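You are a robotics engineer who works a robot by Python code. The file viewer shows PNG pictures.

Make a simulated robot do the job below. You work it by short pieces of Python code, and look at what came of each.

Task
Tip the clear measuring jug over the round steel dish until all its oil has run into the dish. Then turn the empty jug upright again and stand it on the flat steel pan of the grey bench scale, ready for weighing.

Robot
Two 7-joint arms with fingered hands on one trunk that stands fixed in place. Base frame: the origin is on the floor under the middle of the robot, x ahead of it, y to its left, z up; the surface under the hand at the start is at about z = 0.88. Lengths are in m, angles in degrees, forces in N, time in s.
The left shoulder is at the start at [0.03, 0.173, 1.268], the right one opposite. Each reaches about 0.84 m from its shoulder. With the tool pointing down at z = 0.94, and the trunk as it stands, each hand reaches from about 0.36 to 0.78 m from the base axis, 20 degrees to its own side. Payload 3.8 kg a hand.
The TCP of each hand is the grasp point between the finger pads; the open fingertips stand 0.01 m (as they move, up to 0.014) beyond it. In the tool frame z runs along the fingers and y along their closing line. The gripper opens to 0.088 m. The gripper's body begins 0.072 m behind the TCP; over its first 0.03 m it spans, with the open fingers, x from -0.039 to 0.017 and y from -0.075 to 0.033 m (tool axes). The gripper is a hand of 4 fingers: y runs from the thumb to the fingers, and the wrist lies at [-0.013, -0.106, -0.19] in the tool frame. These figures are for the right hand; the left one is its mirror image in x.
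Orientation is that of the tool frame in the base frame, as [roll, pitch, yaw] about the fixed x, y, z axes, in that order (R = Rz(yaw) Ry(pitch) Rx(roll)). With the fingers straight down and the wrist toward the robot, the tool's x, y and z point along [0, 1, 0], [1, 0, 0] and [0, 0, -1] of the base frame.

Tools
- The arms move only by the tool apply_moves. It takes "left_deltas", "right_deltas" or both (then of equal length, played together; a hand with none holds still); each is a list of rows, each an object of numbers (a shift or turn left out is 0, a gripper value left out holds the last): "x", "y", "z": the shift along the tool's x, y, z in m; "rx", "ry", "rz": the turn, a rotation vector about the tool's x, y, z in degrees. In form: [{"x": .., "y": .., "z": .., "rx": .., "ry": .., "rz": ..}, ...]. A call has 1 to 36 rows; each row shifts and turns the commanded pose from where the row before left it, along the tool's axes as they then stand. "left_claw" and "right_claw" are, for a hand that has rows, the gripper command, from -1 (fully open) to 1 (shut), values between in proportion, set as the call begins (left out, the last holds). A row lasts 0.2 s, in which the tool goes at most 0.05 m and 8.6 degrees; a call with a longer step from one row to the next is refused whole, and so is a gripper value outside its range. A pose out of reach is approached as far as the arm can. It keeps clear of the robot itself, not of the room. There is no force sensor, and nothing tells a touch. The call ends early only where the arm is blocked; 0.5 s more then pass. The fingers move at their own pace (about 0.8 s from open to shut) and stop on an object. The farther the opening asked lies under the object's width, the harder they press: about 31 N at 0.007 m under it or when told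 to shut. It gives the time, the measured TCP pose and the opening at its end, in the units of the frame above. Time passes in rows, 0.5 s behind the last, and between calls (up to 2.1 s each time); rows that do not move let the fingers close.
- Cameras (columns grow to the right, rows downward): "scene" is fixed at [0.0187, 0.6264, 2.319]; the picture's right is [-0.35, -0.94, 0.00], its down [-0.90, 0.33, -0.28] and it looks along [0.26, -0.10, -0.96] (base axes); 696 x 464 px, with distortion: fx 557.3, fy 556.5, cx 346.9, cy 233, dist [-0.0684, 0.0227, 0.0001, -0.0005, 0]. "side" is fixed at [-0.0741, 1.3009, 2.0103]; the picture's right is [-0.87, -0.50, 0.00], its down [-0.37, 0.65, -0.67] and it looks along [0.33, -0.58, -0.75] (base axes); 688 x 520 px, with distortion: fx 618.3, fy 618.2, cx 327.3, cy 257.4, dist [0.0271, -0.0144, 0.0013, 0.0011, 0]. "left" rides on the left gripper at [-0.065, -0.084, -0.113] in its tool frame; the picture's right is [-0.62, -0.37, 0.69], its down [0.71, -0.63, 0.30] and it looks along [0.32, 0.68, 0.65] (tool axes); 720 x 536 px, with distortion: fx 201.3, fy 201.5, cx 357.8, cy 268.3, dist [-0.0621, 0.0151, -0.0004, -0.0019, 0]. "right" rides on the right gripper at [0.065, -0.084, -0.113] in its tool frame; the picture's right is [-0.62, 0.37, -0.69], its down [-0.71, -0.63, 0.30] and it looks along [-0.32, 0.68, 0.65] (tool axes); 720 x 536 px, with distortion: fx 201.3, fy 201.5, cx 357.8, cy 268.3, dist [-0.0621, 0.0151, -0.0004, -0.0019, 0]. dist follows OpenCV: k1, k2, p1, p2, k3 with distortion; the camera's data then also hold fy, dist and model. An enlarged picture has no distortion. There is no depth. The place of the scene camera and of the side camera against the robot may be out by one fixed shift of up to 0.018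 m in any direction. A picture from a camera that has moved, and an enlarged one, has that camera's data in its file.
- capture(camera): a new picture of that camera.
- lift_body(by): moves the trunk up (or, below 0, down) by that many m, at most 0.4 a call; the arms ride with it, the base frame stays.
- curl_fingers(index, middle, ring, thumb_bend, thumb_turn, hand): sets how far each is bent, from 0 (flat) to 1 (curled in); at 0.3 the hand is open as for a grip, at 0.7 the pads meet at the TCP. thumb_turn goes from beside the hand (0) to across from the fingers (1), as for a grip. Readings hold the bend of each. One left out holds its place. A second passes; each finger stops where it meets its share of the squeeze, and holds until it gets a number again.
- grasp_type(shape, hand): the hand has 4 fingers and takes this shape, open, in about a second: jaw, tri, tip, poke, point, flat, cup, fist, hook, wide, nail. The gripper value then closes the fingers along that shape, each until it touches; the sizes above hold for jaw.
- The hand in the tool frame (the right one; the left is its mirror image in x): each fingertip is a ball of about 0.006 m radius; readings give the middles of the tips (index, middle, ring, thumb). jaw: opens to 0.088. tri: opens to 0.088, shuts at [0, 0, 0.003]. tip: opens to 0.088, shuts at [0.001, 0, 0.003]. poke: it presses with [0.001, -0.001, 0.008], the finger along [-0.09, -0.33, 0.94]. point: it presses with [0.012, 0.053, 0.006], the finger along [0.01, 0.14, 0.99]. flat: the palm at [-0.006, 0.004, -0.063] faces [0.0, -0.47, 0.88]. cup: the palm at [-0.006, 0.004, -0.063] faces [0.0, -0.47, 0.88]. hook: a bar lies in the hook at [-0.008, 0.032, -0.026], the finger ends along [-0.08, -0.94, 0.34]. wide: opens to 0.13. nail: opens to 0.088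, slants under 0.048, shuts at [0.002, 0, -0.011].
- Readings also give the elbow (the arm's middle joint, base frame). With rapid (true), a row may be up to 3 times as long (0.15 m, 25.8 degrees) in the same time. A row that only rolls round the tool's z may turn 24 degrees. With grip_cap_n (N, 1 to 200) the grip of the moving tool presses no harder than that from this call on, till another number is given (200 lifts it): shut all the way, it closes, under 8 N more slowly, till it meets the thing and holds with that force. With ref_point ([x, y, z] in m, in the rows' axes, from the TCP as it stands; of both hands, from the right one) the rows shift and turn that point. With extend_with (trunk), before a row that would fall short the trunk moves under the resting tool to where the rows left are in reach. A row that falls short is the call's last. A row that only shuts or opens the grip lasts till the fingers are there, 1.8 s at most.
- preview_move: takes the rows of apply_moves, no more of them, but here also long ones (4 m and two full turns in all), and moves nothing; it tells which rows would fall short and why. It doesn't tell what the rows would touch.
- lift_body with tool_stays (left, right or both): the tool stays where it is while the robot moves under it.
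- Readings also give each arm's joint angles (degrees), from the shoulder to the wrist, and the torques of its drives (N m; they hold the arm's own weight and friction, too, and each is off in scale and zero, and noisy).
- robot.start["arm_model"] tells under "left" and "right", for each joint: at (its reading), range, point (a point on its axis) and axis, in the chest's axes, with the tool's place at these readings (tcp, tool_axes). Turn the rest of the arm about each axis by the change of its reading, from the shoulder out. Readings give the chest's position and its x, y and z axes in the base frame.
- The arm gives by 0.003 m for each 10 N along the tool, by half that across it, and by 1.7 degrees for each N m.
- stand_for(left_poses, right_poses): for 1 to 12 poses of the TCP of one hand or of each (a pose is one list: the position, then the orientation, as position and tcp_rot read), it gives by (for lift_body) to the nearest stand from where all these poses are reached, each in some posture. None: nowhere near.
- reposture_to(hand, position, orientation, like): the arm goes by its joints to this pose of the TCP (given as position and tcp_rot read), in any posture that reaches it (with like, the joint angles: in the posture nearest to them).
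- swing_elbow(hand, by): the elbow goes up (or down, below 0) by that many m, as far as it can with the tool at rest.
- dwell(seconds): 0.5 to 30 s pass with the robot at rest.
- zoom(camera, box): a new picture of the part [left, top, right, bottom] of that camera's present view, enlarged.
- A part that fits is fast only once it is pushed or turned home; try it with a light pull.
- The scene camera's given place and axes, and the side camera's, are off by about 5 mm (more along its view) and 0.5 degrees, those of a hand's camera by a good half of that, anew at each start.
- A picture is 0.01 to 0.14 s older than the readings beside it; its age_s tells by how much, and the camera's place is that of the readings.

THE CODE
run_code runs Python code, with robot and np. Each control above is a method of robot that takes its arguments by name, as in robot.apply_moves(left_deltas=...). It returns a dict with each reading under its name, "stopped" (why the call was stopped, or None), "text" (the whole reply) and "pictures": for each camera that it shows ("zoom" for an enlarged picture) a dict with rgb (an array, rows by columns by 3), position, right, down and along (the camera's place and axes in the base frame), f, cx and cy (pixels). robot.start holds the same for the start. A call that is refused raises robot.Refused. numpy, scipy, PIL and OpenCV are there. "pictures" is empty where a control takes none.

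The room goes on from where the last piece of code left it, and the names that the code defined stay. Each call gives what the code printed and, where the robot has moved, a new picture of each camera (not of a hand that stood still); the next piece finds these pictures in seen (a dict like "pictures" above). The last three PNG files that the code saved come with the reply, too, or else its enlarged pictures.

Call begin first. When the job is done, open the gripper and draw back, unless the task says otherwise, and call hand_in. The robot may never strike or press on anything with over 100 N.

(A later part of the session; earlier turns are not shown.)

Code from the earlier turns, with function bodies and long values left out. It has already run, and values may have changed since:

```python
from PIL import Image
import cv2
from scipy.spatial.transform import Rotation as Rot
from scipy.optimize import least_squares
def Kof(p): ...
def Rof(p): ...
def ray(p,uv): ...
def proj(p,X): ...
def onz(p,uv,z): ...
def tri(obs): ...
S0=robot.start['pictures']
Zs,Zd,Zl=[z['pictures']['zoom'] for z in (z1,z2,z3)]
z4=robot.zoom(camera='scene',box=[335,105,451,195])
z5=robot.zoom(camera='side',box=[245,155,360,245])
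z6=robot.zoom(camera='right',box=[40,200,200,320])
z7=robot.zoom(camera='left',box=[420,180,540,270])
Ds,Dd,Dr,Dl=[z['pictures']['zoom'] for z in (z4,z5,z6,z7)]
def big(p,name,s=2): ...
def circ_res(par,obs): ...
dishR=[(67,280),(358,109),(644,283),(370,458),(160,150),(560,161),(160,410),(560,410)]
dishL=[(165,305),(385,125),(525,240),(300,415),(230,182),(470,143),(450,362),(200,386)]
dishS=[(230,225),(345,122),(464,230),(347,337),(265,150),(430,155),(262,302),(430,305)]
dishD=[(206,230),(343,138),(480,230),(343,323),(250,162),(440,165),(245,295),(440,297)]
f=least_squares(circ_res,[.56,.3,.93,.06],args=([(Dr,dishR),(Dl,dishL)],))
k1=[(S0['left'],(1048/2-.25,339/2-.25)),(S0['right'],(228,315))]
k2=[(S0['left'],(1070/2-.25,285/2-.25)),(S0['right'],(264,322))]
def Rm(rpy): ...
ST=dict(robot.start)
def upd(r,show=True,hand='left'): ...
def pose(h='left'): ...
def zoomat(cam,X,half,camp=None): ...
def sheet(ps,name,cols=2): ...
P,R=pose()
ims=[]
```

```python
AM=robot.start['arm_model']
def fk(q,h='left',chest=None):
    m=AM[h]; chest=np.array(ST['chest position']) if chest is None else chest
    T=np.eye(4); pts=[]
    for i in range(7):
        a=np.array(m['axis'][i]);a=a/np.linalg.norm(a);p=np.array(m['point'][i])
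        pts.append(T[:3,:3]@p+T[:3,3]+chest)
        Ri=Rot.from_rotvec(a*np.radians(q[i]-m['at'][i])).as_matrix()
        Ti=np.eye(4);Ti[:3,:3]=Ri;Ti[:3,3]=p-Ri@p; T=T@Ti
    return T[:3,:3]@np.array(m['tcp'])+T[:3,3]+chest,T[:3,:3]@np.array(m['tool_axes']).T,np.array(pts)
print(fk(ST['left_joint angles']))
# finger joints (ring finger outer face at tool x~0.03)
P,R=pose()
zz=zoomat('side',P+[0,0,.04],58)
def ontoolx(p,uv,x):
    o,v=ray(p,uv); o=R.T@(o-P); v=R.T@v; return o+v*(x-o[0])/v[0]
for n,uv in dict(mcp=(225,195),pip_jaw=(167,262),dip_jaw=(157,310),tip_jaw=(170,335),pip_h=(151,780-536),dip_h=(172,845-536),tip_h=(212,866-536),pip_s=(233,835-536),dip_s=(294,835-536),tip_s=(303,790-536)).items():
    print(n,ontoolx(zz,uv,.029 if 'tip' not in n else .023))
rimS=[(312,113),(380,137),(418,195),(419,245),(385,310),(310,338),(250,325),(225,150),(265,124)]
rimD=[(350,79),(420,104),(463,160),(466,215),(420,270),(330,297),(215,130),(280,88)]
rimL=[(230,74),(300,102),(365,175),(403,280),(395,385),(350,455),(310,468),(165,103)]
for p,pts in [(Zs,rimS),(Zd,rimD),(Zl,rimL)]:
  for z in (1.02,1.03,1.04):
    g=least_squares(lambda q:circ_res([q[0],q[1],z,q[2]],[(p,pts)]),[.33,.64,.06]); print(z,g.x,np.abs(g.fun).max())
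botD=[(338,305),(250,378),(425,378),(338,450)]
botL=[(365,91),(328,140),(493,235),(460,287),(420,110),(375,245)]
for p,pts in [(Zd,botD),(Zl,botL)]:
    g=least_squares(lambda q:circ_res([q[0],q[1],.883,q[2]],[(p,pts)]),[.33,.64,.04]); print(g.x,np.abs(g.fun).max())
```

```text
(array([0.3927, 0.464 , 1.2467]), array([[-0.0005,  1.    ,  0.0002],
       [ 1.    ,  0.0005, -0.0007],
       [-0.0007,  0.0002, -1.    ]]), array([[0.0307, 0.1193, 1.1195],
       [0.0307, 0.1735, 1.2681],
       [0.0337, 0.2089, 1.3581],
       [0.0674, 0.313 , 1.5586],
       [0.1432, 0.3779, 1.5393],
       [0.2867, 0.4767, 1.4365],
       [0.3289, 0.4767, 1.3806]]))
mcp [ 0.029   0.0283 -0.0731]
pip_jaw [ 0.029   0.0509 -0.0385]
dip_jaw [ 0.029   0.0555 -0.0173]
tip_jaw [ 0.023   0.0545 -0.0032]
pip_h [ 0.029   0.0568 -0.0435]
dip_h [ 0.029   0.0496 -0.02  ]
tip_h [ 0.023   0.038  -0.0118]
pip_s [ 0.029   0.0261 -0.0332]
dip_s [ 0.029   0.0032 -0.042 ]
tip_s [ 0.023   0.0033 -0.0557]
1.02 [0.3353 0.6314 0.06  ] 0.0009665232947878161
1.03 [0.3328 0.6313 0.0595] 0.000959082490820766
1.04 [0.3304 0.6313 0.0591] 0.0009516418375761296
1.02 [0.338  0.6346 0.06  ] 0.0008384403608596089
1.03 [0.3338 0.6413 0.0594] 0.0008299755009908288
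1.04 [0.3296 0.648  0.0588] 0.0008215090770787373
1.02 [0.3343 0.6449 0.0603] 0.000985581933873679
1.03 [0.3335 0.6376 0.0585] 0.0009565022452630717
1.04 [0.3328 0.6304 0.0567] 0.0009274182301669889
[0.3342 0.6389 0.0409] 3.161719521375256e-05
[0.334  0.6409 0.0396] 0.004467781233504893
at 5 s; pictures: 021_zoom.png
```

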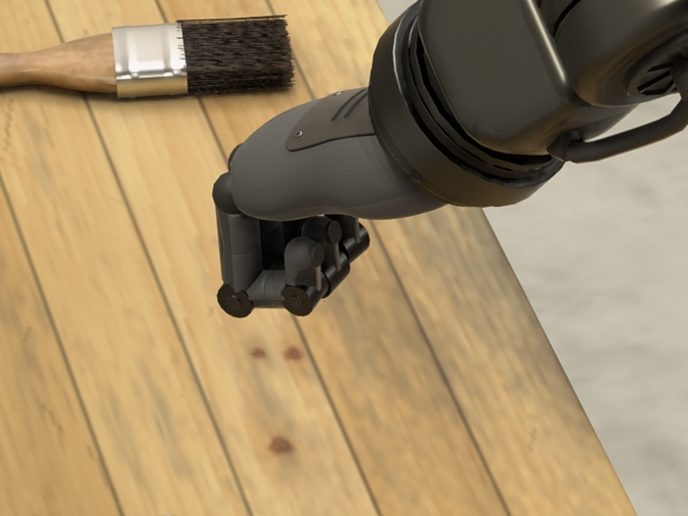

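```python
def hz(a): a=np.radians(a); return np.array([np.cos(a),np.sin(a),0.])
UP=np.array([0,0,1.])
def Rside(zhead):  # tool x down, z at heading
    z=hz(zhead); x=-UP; return np.array([x,np.cross(z,x),z]).T
def rot(ax,deg): ax=np.array(ax,float); return Rot.from_rotvec(ax/np.linalg.norm(ax)*np.radians(deg)).as_matrix()
LO=np.array(AM['left']['range'])[:,0];HI=np.array(AM['left']['range'])[:,1]
def ik(Pt,Rt,q0,h='left',chest=None,w=0.002):
    q0=np.clip(np.array(q0,float),LO+3.1,HI-3.1)
    def f(q):
        p,r,_=fk(q,h,chest)
        return np.r_[(p-Pt)*10,Rot.from_matrix(r@Rt.T).as_rotvec()*2,w*np.radians(q-q0)]
    s=least_squares(f,q0,bounds=(LO+3,HI-3)); return s.x,np.linalg.norm(s.fun[:6])
JC=np.array([0.334,0.641,0.882]); DC=np.array([0.570,0.305,0.923]); SC=np.array([0.240,0.870,0.946])
def toolfromjug(base,head,tilt,off=-90,hd=0.098,hzz=0.095):
    # jug frame: X spout, Z up
    Rj=rot(UP,head)@rot([0,1,0],tilt)
    Rt=Rj@Rside(off)
    Hc=base+Rj@np.array([-hd,0,hzz])
    return Hc-Rt@np.array([0.009,0.011,-0.048]),Rt
def lipbase(lip,head,tilt):
    Rj=rot(UP,head)@rot([0,1,0],tilt); return lip-Rj@np.array([0.068,0,0.146])
q=ST['left_joint angles']
for off in (-90,-70):
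    Pg,Rg=toolfromjug(JC,63,0,off)
    qg,e=ik(Pg,Rg,q); print('grasp',off,Pg,qg.round(),round(e,3),fk(qg)[2][[3,5]])
    for hd in (50,63,75):
        qq,e=ik(*toolfromjug(SC,hd,0,off),qg); print(' place',hd,qq.round(),round(e,3))
    for head in (0,30,60,90):
        qq=qg
        for t,lz in [(0,1.07),(45,1.02),(90,.96),(120,.96)]:
            qq,e=ik(*toolfromjug(lipbase(np.r_[DC[:2],lz],head,t),head,t,off),qq); print('  pour',head,t,qq.round(),round(e,3),fk(qq)[2][[3,5]].ravel().round(2))
```

```text
grasp -90 [0.3273 0.5221 0.986 ] [ 91.  65.  15.  99. 102.  76. -96.] 0.0 [[0.0337 0.4978 1.2628]
 [0.11   0.5139 0.9734]]
 place 50 [ 94.  84.   2.  13.  87.  90. -27.] 0.283
 place 63 [ 93.  76.   6.  33.  90.  82. -40.] 0.0
 place 75 [ 94.  66.  13.  59. 100.  70. -59.] 0.0
  pour 0 0 [ 60.  61.   9. 100.  65.  73. -81.] 0.0 [0.18 0.46 1.3  0.29 0.45 1.02]
  pour 0 45 [ 42.  36.  -2. 110.  58.  61. -25.] 0.0 [0.19 0.39 1.44 0.33 0.45 1.18]
  pour 0 90 [ 19.  52. -18.  67.  41.  86.  45.] 0.0 [0.29 0.33 1.4  0.52 0.45 1.24]
  pour 0 120 [ 21.  78. -23.  13.  51. 112.  92.] 0.477 [0.33 0.31 1.26 0.6  0.43 1.24]
  pour 30 0 [  63.   70.   22.  124.  110.   66. -126.] 0.0 [0.18 0.46 1.25 0.25 0.29 1.02]
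  pour 30 45 [ 68.  43.  42. 134. 130.  27. -83.] 0.0 [0.14 0.45 1.4  0.29 0.31 1.18]
  pour 30 90 [ 66.  57.  61.  93. 161. -40. -77.] 0.0 [0.17 0.46 1.34 0.45 0.4  1.24]
  pour 30 120 [ 34.  80.  61.  13. 159. -98. -65.] 0.028 [0.31 0.33 1.25 0.58 0.47 1.23]
  pour 60 0 [  47.   87.   33.  119.  146.   93. -151.] 0.0 [0.26 0.38 1.18 0.31 0.13 1.02]
  pour 60 45 [-60. 102. -83. 133. 161.  70.  32.] 0.172 [ 0.22 -0.09  1.29  0.34  0.17  1.2 ]
  pour 60 90 [-30.  83. -89. 109. 129.  90.  62.] 0.0 [0.33 0.07 1.35 0.42 0.33 1.24]
  pour 60 120 [ -3.  78. -85.  72. 120. 101.  95.] 0.0 [0.35 0.21 1.32 0.49 0.46 1.23]
  pour 90 0 [  32.  104.   52.   88.  161.  106. -160.] 0.0 [0.31 0.27 1.13 0.43 0.02 1.02]
  pour 90 45 [  45.  115.   83.  107.  161.   97. -160.] 0.273 [0.26 0.3  1.07 0.42 0.06 1.15]
  pour 90 90 [  67.  115.   83.  113.  161.   65. -121.] 1.093 [0.18 0.36 1.05 0.4  0.18 1.12]
  pour 90 120 [ 65.  50.  52.  99. 161.  -3. -17.] 0.0 [0.17 0.45 1.37 0.43 0.4  1.23]
grasp -70 [0.3358 0.5369 0.986 ] [  85.   65.   12.  108.  128.   87. -109.] 0.0 [[0.0671 0.4958 1.2626]
 [0.1345 0.4549 0.9734]]
 place 50 [ 91.  73.  -5.  41. 106.  82. -44.] 0.0
 place 63 [ 91.  63.   3.  65. 115.  73. -63.] 0.0
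 place 75 [ 91.  60.  11.  77. 129.  67. -79.] 0.0
  pour 0 0 [  59.   60.    6.  113.   90.   74. -100.] 0.0 [0.19 0.46 1.3  0.25 0.4  1.02]
  pour 0 45 [ 38.  28.  -2. 123.  79.  40. -40.] 0.0 [0.17 0.37 1.48 0.3  0.4  1.21]
  pour 0 90 [  3.  48. -34.  75.  38.  73.  46.] 0.0 [0.29 0.27 1.44 0.52 0.4  1.28]
  pour 0 120 [ 14.  77. -39.  13.  45. 112.  85.] 0.487 [0.34 0.28 1.27 0.62 0.39 1.28]
  pour 30 0 [  55.   75.   20.  129.  132.   89. -139.] 0.0 [0.22 0.43 1.23 0.24 0.22 1.02]
  pour 30 45 [ 21.  30.   2. 140. 161.  43. -84.] 0.0 [0.21 0.33 1.49 0.29 0.25 1.21]
  pour 30 90 [ 47.  43.  40.  92. 161. -41. -69.] 0.0 [0.21 0.4  1.42 0.48 0.36 1.28]
  pour 30 120 [  28.   77.   44.   13.  158. -102.  -65.] 0.183 [0.33 0.31 1.27 0.6  0.43 1.27]
  pour 60 0 [  42.   96.   39.  113.  156.  112. -156.] 0.0 [0.28 0.34 1.15 0.33 0.07 1.02]
  pour 60 45 [  61.  115.   72.  128.  161.   98. -169.] 0.637 [0.2  0.34 1.05 0.33 0.09 1.14]
  pour 60 90 [ 30.  36.  20. 101. 161. -18. -35.] 0.0 [0.22 0.35 1.46 0.46 0.3  1.28]
  pour 60 120 [ 46.  63.  49.  53. 161. -68. -39.] 0.0 [0.26 0.4  1.32 0.55 0.45 1.27]
  pour 90 0 [  27.  115.   67.   71.  154.  112. -167.] 0.128 [ 0.3   0.22  1.09  0.48 -0.01  1.01]
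  pour 90 45 [  34.  115.   90.   94.  161.  112. -165.] 0.532 [0.29 0.25 1.09 0.47 0.02 1.17]
  pour 90 90 [  62.  115.   81.  111.  161.   79. -127.] 1.619 [0.2  0.35 1.05 0.41 0.15 1.12]
  pour 90 120 [ 55.  49.  46.  84. 161. -32. -12.] 0.0 [0.2  0.43 1.38 0.48 0.42 1.27]
at 5 s; pictures: none, as the robot has not moved
```

```python
from scipy.spatial.transform import Slerp
def rows_from(poses,P0,R0):
    rows=[]
    for P1,R1 in poses:
        d=R0.T@(P1-P0); rv=np.degrees(Rot.from_matrix(R0.T@R1).as_rotvec())
        rows.append(dict(x=float(d[0]),y=float(d[1]),z=float(d[2]),rx=float(rv[0]),ry=float(rv[1]),rz=float(rv[2])))
        P0,R0=P1,R1
    return rows
def interp(P0,R0,P1,R1,v=0.025,w=6,ease=True,nmin=1):
    ang=np.degrees(np.linalg.norm(Rot.from_matrix(R0.T@R1).as_rotvec())); d=np.linalg.norm(P1-P0)
    k=1.25 if ease else 1
    n=max(nmin,int(np.ceil(k*max(d/v,ang/w))))
    s=np.arange(1,n+1)/n
    if ease:
        a=0.2; s=np.where(s<a,s*s/(2*a*(1-a)),np.where(s>1-a,1-(1-s)**2/(2*a*(1-a)),(s-a/2)/(1-a)))
    sl=Slerp([0,1],Rot.from_matrix([R0,R1]))
    return [(P0+(P1-P0)*t,sl(min(t,1)).as_matrix()) for t in s]
def play(poses,h='left',preview=False,show=True,**kw):
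    P0,R0=pose(h); rows=rows_from(poses,P0,R0)
    if preview:
        r=robot.preview_move(**{h+'_deltas':rows[:36]}); print(r['text']); return r
    for i in range(0,len(rows),36):
        r=robot.apply_moves(**{h+'_deltas':rows[i:i+36]},**kw); upd(r,False)
        if r['stopped']: print('STOPPED',r['stopped']); break
    upd(r,show,h); return r
def goto(P1,R1=None,h='left',v=0.025,w=6,preview=False,show=True,**kw):
    P0,R0=pose(h); R1=R0 if R1 is None else R1
    return play(interp(P0,R0,np.array(P1,float),R1,v,w),h,preview,show,**kw)
upd(robot.grasp_type(shape='jaw',hand='left'),False)
goto([0.27,0.53,1.13],Rside(-22),preview=True)
```

```text
every row is in reach
left fingertips at the last pose, as now bent (base frame): [[0.29, 0.572, 1.136], [0.291, 0.572, 1.122], [0.287, 0.571, 1.108], [0.254, 0.485, 1.133]]
at 6 s; pictures: scene, left, side
```

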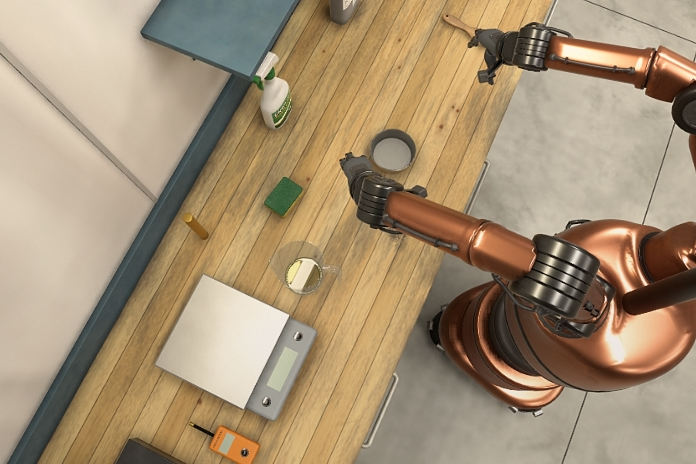

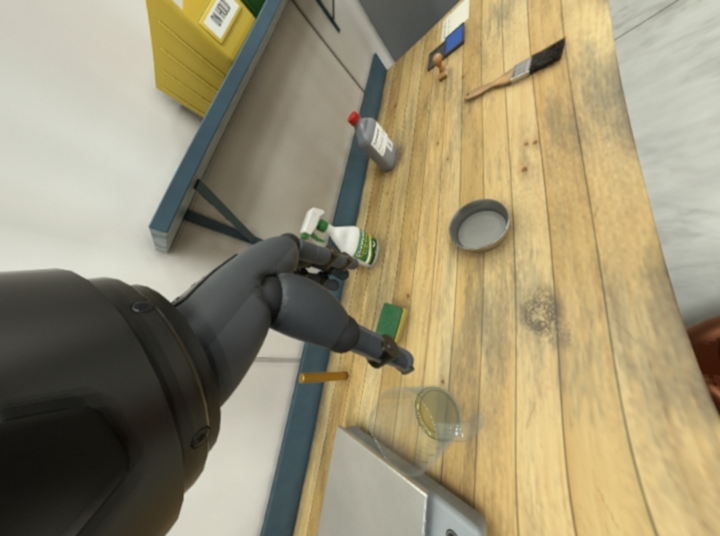

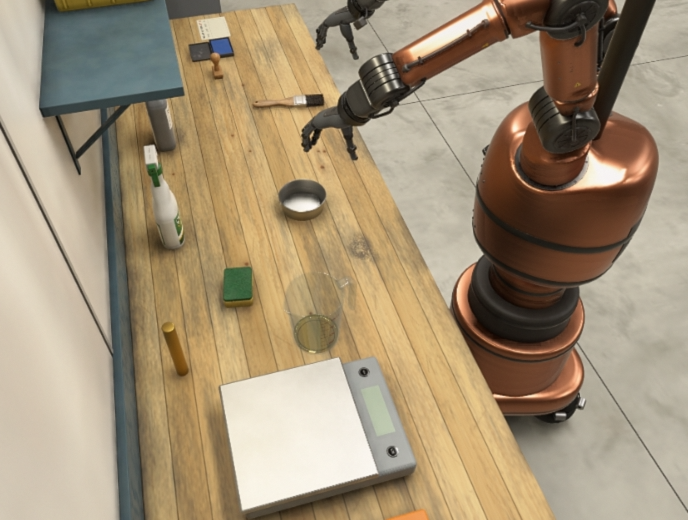

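```python
goto([0.27,0.53,1.13],Rside(-22))
HC=np.array([0.30,0.57,0.97])
V=[]
V.append(zoomat('left',HC,100))
Image.fromarray(V[-1]['rgb']).save('a.png')
print(ST['chest position'])
```

```text
t 10.9 stopped None
  position [0.2718, 0.5315, 1.1303]
  tcp_rot [141.2, 90.0, 119.0]
  gripper_width 0.0825
  bend [0.31, 0.3, 0.3, 0.34, 0.97]
  fingertips [[-0.005, 0.0477, 0.0037], [0.0091, 0.0504, 0.0026], [0.0229, 0.0501, 0.0004], [-0.0001, -0.0492, 0.0008]]
  joint angles [77.2, 37.3, -10.4, 121.9, 111.4, 93.7, -87.4]
  joint torques [0.05, -17.46, 0.48, -1.3, 0.05, 0.89, -0.03]
  elbow [0.0756, 0.461, 1.415]
[0.001, 0.0003, 1.2678]
at 11 s; pictures: scene, left, side, a.png
```

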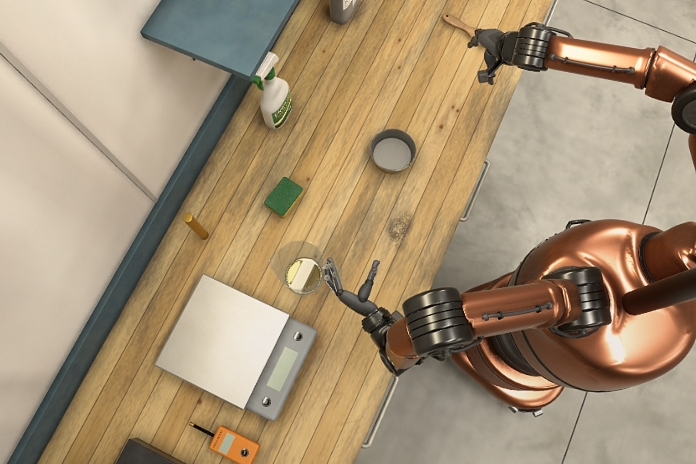

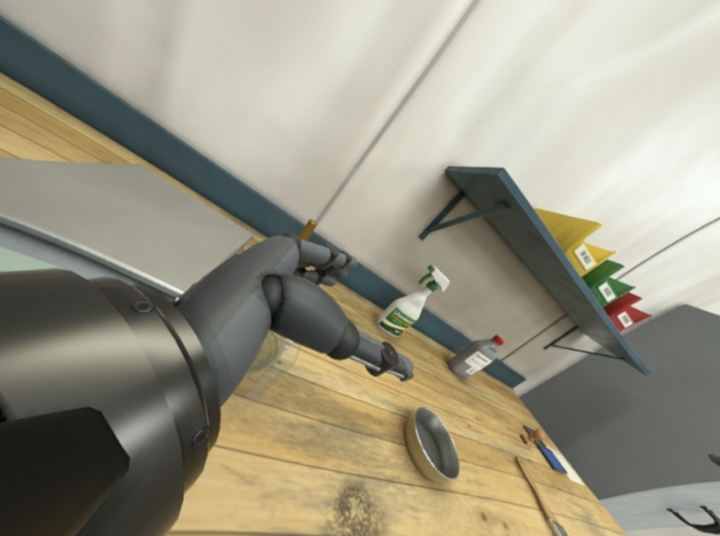

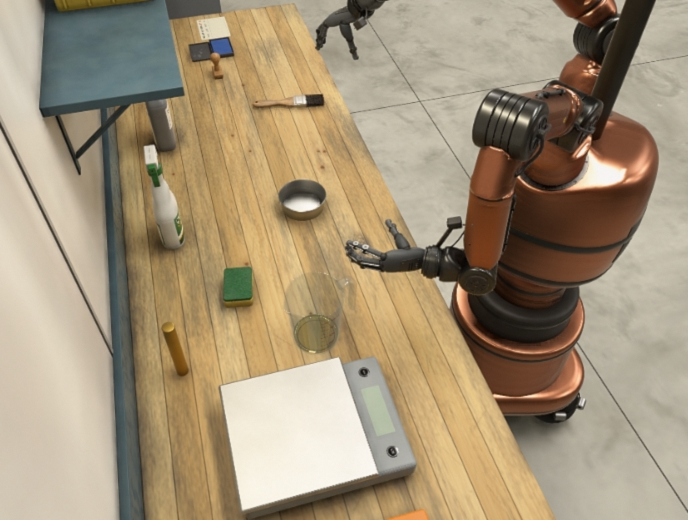

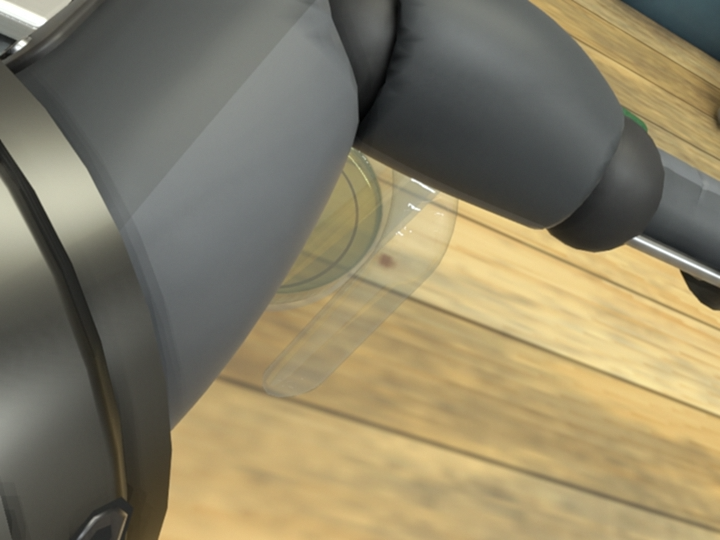

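```python
def rectify(p,O,ex,ey,xr,yr,s=4000,grid=0.01):
    xs=np.arange(xr[0],xr[1],1/s); ys=np.arange(yr[1],yr[0],-1/s)
    X,Y=np.meshgrid(xs,ys); W=O+X[...,None]*ex+Y[...,None]*ey
    c=(W-p['position'])@Rof(p).T; u=c[...,0]/c[...,2]; v=c[...,1]/c[...,2]
    d=p.get('dist',None)
    if d is not None:
        r2=u*u+v*v;k=1+d[0]*r2+d[1]*r2*r2
        u,v=u*k+2*d[2]*u*v+d[3]*(r2+2*u*u),v*k+d[2]*(r2+2*v*v)+2*d[3]*u*v
    im=cv2.remap(p['rgb'],(u*p['f']+p['cx']).astype('f'),(v*p.get('fy',p['f'])+p['cy']).astype('f'),cv2.INTER_CUBIC)
    ov=im.copy()
    for g in np.arange(np.ceil(xr[0]/grid-1e-6),xr[1]/grid):
        x=int((g*grid-xr[0])*s); cv2.line(ov,(x,0),(x,im.shape[0]),(255,0,0) if g==0 else (0,255,255),1)
    for g in np.arange(np.ceil(yr[0]/grid-1e-6),yr[1]/grid):
        y=int((yr[1]-g*grid)*s); cv2.line(ov,(0,y),(im.shape[1],y),(255,0,0) if g==0 else (0,255,255),1)
    im=cv2.addWeighted(im,.75,ov,.25,0)
    for g in np.arange(np.ceil(xr[0]/grid-1e-6),xr[1]/grid):
        if g%2==0: cv2.putText(im,str(int(round(g*grid*1000))),(int((g*grid-xr[0])*s)+1,12),0,.4,(0,0,255),1)
    for g in np.arange(np.ceil(yr[0]/grid-1e-6),yr[1]/grid):
        if g%2==0: cv2.putText(im,str(int(round(g*grid*1000))),(0,int((yr[1]-g*grid)*s)-2),0,.4,(0,0,255),1)
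    return im
def handprof(x=-0.005):
    P,R=pose(); z=zoomat('scene',P+R@[0,0,-.04],58)
    im=rectify(z,P+R[:,0]*x,R[:,2],R[:,1],(-.12,.03),(-.065,.085),s=3200)
    for t in ST['left_fingertips']:
        cv2.circle(im,(int((t[2]+.12)*3200),int((.085-t[1])*3200)),3,(255,0,0),-1)
    return im
ims=[handprof()]
upd(robot.grasp_type(shape='hook',hand='left'),False); ims.append(handprof()); print(ST['left_fingertips'])
for c in [-0.5,0,0.5,1]:
    upd(robot.apply_moves(left_deltas=[{}]*2,left_claw=c),False); ims.append(handprof()); print(c,ST['left_bend'],ST['left_fingertips'])
sheet(ims,'a.png',3)
```

```text
[[-0.0076, 0.0287, -0.0141], [0.0093, 0.0345, -0.0064], [0.0242, 0.0285, -0.0108], [-0.0408, 0.0411, -0.0348]]
-0.5 [0.74, 0.71, 0.73, 0.78, 0.13] [[-0.0066, 0.0168, -0.0198], [0.0092, 0.0179, -0.0146], [0.0229, 0.0156, -0.0192], [-0.0408, 0.0411, -0.0348]]
0 [0.81, 0.79, 0.79, 0.77, 0.13] [[-0.007, 0.0092, -0.028], [0.0084, 0.0093, -0.0238], [0.0231, 0.0062, -0.0286], [-0.0408, 0.0411, -0.0348]]
0.5 [0.88, 0.86, 0.86, 0.78, 0.13] [[-0.0063, 0.0039, -0.0356], [0.0081, 0.0044, -0.0331], [0.023, 0.0025, -0.0374], [-0.0407, 0.0402, -0.035]]
1 [1.0, 1.0, 0.99, 0.81, 0.13] [[-0.0067, 0.0023, -0.0494], [0.008, 0.0022, -0.0493], [0.0232, 0.0017, -0.0514], [-0.0334, 0.0438, -0.0375]]
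at 18 s; pictures: scene, left, side, a.png
```

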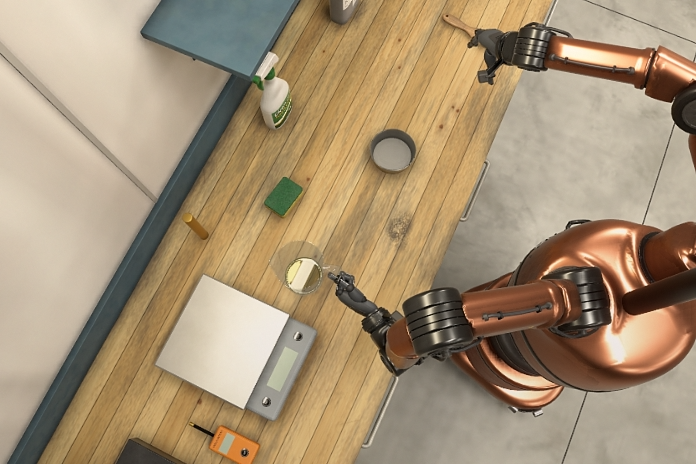

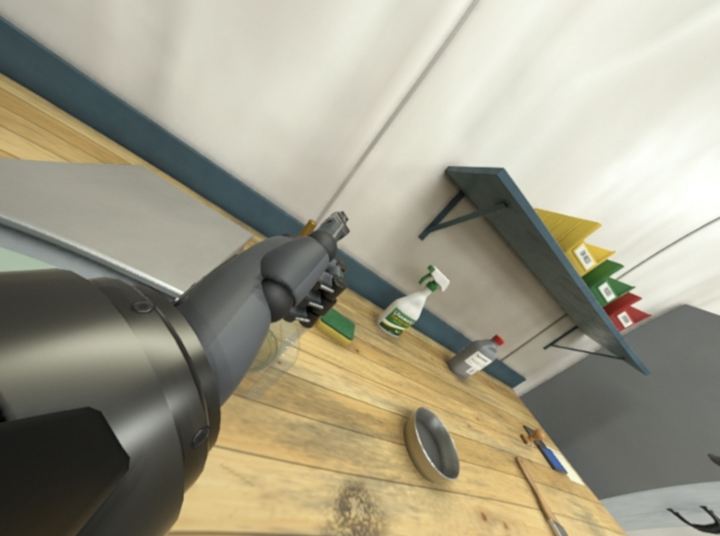

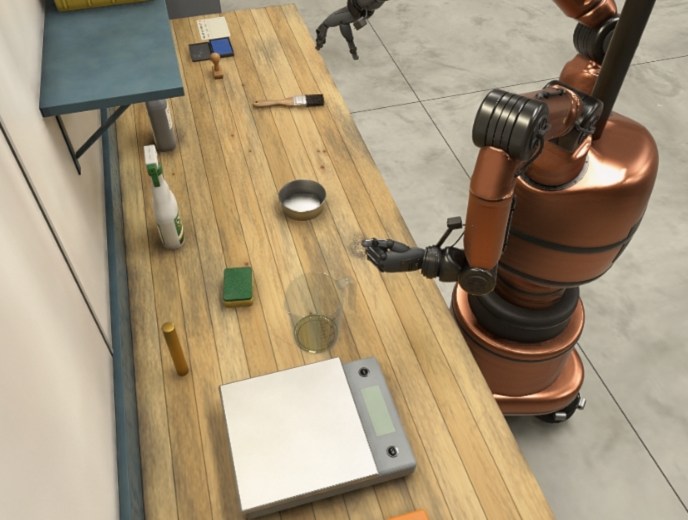

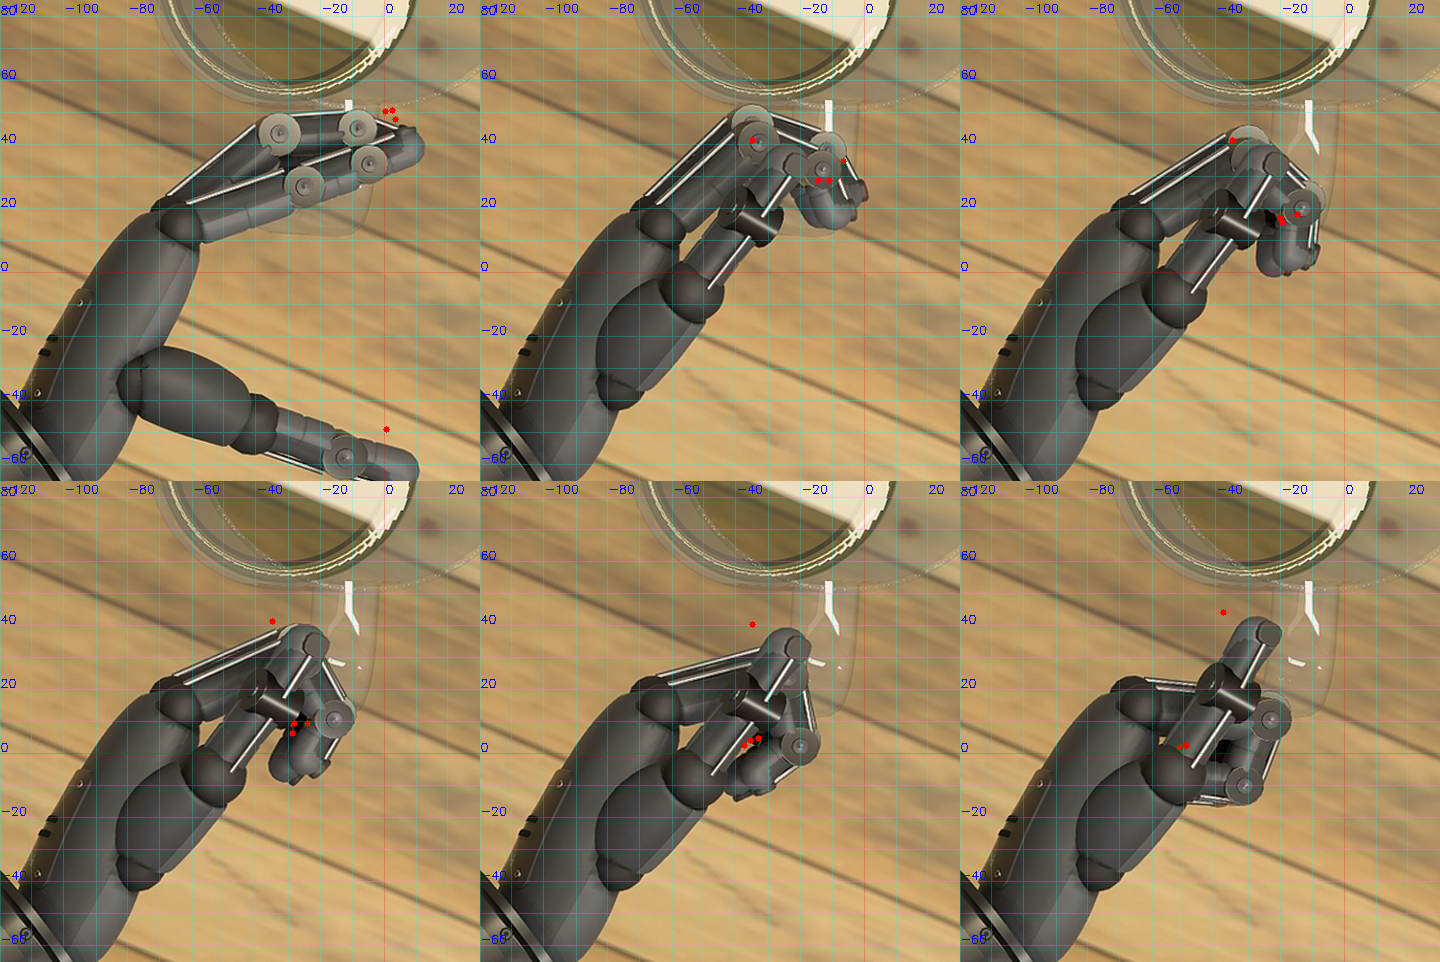

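```python
def RsideR(zhead,pitch=0):
    z=hz(zhead); x=UP; R=np.array([x,np.cross(z,x),z]).T
    return R@rot([0,1,0],-pitch)
Rr=RsideR(105,15); print(Rr)
cam=np.array([0.47,0.22,1.16]); Pr=cam-Rr@np.array([0.065,-0.084,-0.113]); print(Pr)
print(ik(Pr,Rr,ST['right_joint angles'],'right'))
goto(Pr,Rr,h='right',preview=True)
```

```text
[[-0.067   0.9659 -0.25  ]
 [ 0.25    0.2588  0.933 ]
 [ 0.9659  0.     -0.2588]]
[0.5272 0.3309 1.068 ]
(array([-10.7662,  89.2347,  27.487 ,  66.6834, -66.2621, -24.3146,
        81.721 ]), np.float64(6.54397111374073e-06))
every row is in reach
right fingertips at the last pose, as now bent (base frame): [[0.574, 0.347, 1.073], [0.575, 0.344, 1.059], [0.577, 0.338, 1.047], [0.478, 0.319, 1.069]]
at 18 s; pictures: scene, side
```

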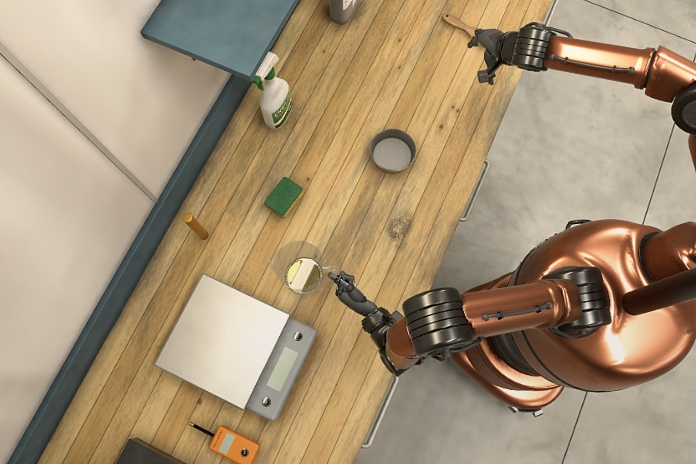

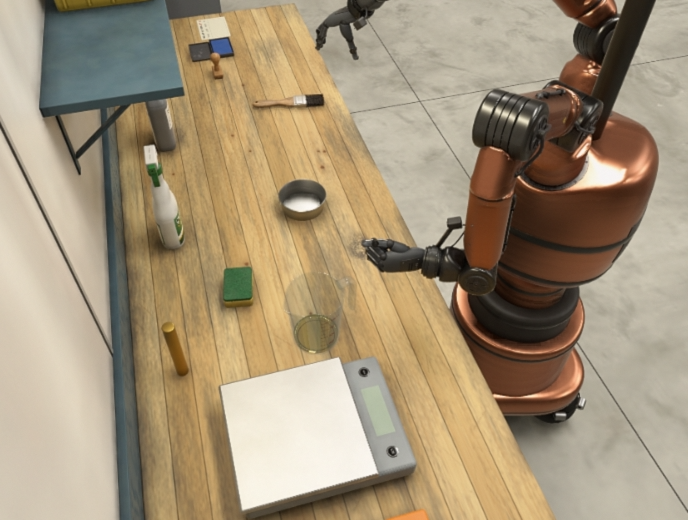

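```python
goto(Pr,Rr,h='right')
Zr=zoomat('right',[0.315,0.60,0.96],70)
Image.fromarray(Zr['rgb']).save('a.png')
print(ST['chest position'])
```

```text
t 21.9 stopped None
  position [0.5278, 0.331, 1.0681]
  tcp_rot [178.6, -74.9, 106.1]
  gripper_width 0.0875
  bend [0.3, 0.3, 0.3, 0.3, 0.97]
  fingertips [[0.0046, 0.0491, 0.002], [-0.0084, 0.0501, 0.003], [-0.023, 0.0502, -0.0001], [0.0001, -0.0495, 0.0007]]
  joint angles [-11.8, 88.8, 25.6, 66.6, -65.1, -25.6, 82.3]
  joint torques [-3.86, -23.95, 2.94, -3.16, -0.24, -0.82, -0.08]
  elbow [0.3432, -0.0922, 1.2728]
[0.0006, 0.0001, 1.2683]
at 22 s; pictures: scene, right, side, a.png
```

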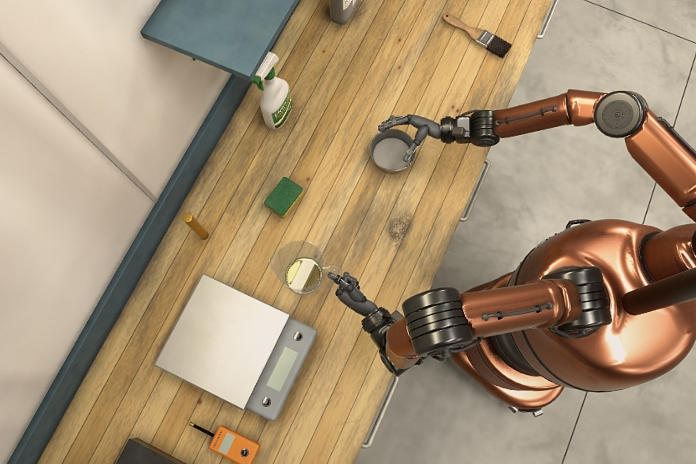

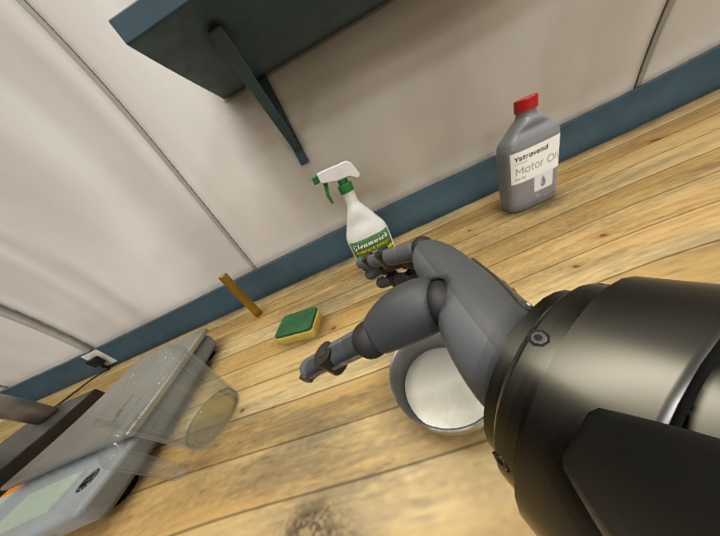

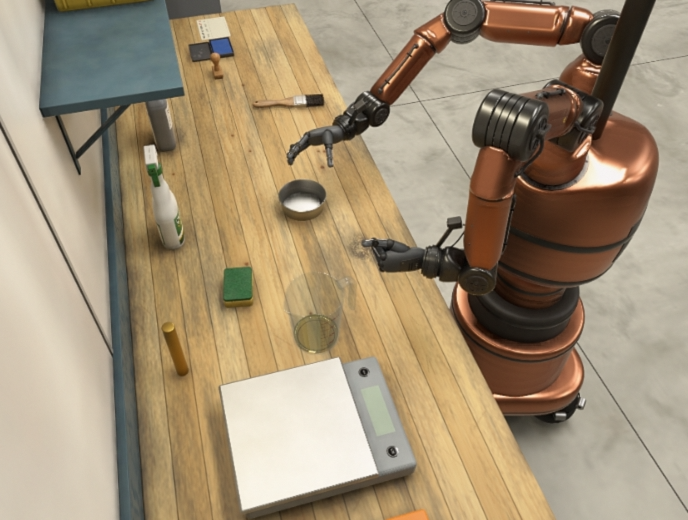

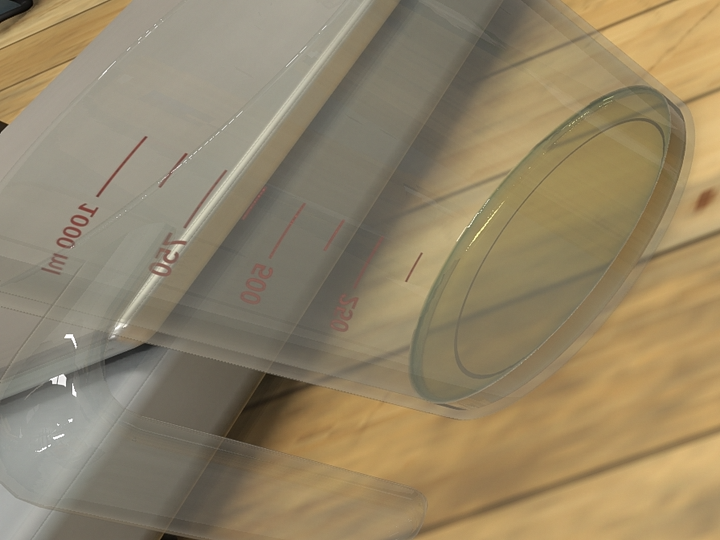

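```python
Zr=zoomat('right',[0.31,0.595,0.965],105)
O=np.array([0.334,0.641,0.882])
def enh(im):
    g=im.astype('f'); b=cv2.GaussianBlur(g,(0,0),12); return np.clip(b+(g-b)*2.2,0,255).astype('uint8')
def E(p): q=dict(p); q['rgb']=enh(p['rgb']); return q
ims=[rectify(E(p),O,hz(63),UP,(-.14,.02),(-.01,.17),s=4000) for p in (Zr,Zd)]
sheet(ims,'a.png')
ims=[rectify(E(Zs),O+UP*.135,hz(63),hz(153),(-.14,.08),(-.08,.08),s=3200),rectify(E(Zl),O+UP*.135,hz(63),hz(153),(-.14,.08),(-.08,.08),s=3200)]
sheet(ims,'b.png')
Image.fromarray(enh(Zr['rgb'])).save('c.png')
```

```text
at 22 s; pictures: a.png, b.png, c.png
```

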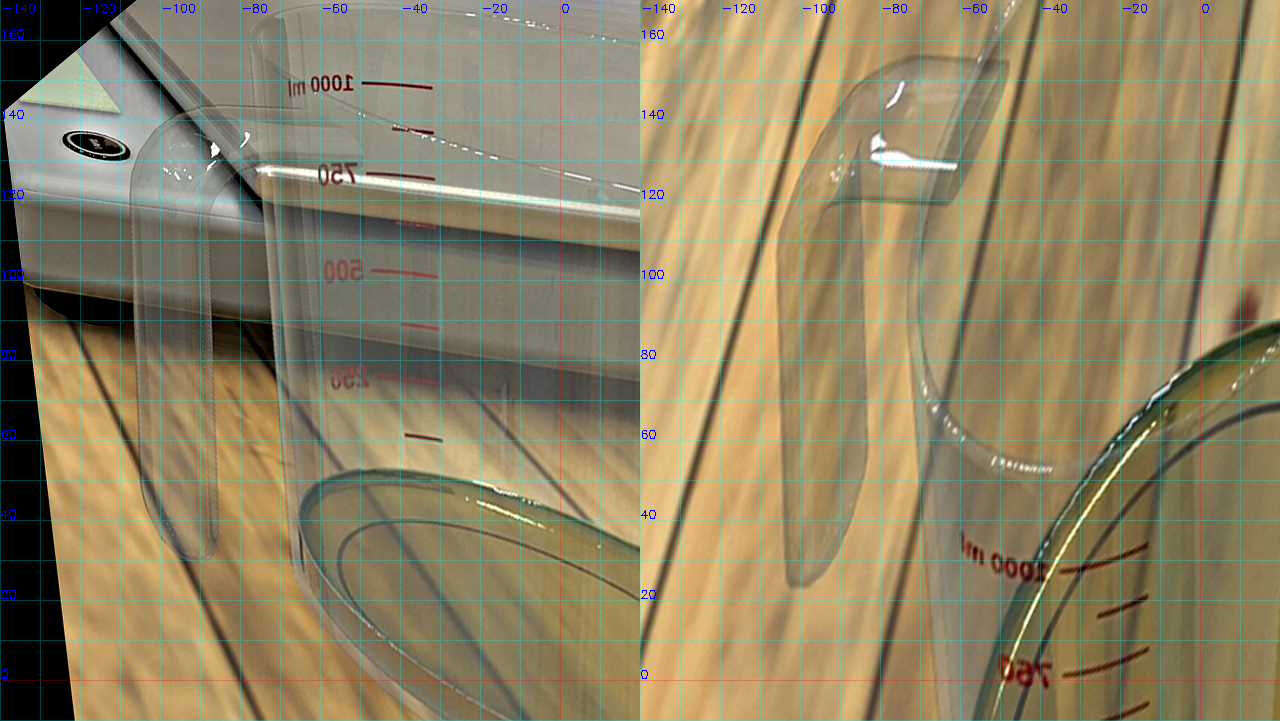

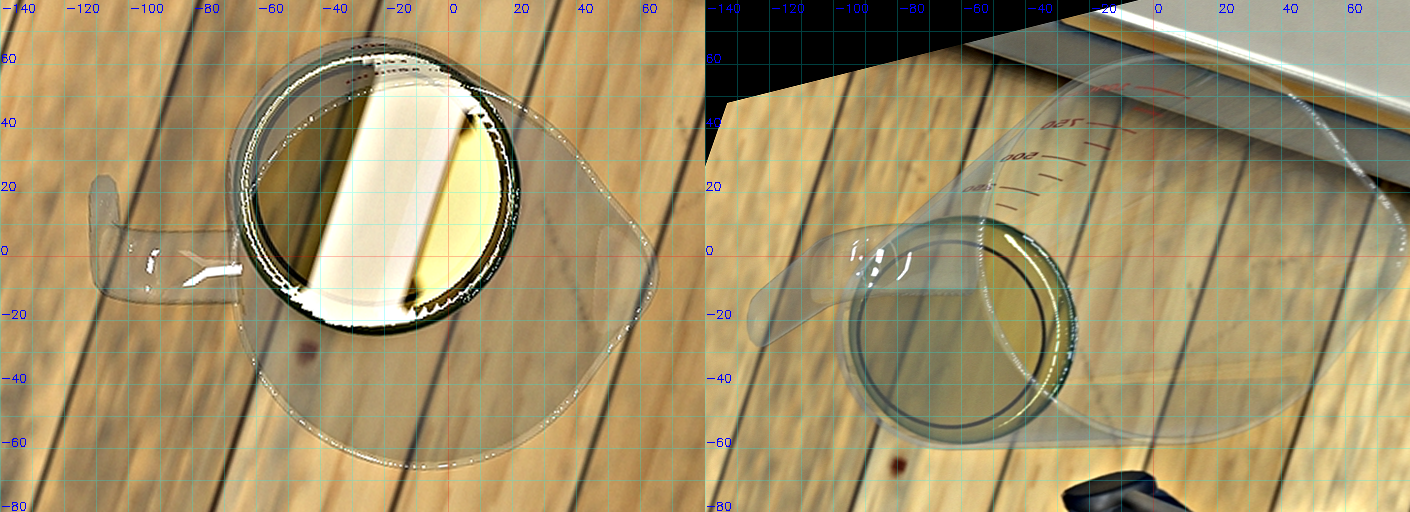

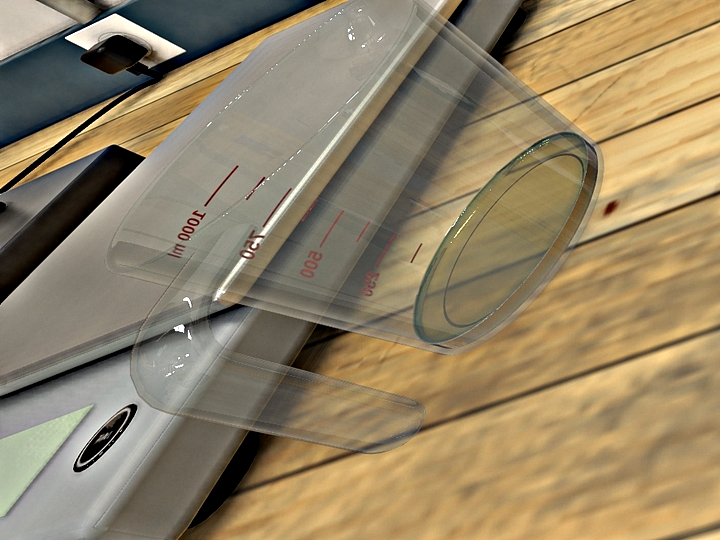

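```python
upd(robot.grasp_type(shape='jaw',hand='left'),False)
ims=[]
for c in [0.5,0.6,0.7,0.8,0.9,1.0]:
    upd(robot.curl_fingers(index=c,middle=c,ring=c,hand='left'),False); ims.append(handprof()); print(c,ST['left_bend'],ST['left_fingertips'])
sheet(ims,'a.png',3)
P,R=pose()
sheet([zoomat('side',P+R@[0,0,-.04],58),zoomat('left',P+R@[0,0,-.04],90)],'b.png')
```

```text
0.5 [0.45, 0.49, 0.5, 0.33, 0.97] [[-0.0049, 0.0321, 0.005], [0.0096, 0.0281, 0.0033], [0.0228, 0.027, 0.001], [-0.0001, -0.0505, 0.0004]]
0.6 [0.6, 0.6, 0.6, 0.34, 0.97] [[-0.005, 0.0165, 0.0032], [0.0095, 0.0172, 0.0026], [0.0227, 0.0178, 0.0009], [-0.0001, -0.0505, 0.0004]]
0.7 [0.69, 0.7, 0.7, 0.34, 0.97] [[-0.0056, 0.0054, 0.004], [0.0085, 0.0061, 0.0045], [0.0228, 0.006, 0.0], [-0.0001, -0.0505, 0.0004]]
0.8 [0.78, 0.8, 0.8, 0.34, 0.97] [[-0.0042, -0.0079, -0.008], [0.0086, -0.0081, -0.013], [0.0209, -0.0101, -0.0165], [-0.0001, -0.0505, 0.0004]]
0.9 [0.88, 0.9, 0.9, 0.33, 0.99] [[-0.0033, -0.0137, -0.0279], [0.0077, -0.0123, -0.0328], [0.0202, -0.0142, -0.0354], [-0.0001, -0.0505, 0.0004]]
1.0 [0.98, 1.0, 1.0, 0.33, 0.99] [[-0.0043, -0.0074, -0.0466], [0.0079, -0.0055, -0.0474], [0.0211, -0.008, -0.0529], [-0.0001, -0.0505, 0.0004]]
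at 30 s; pictures: scene, left, side, a.png, b.png
```

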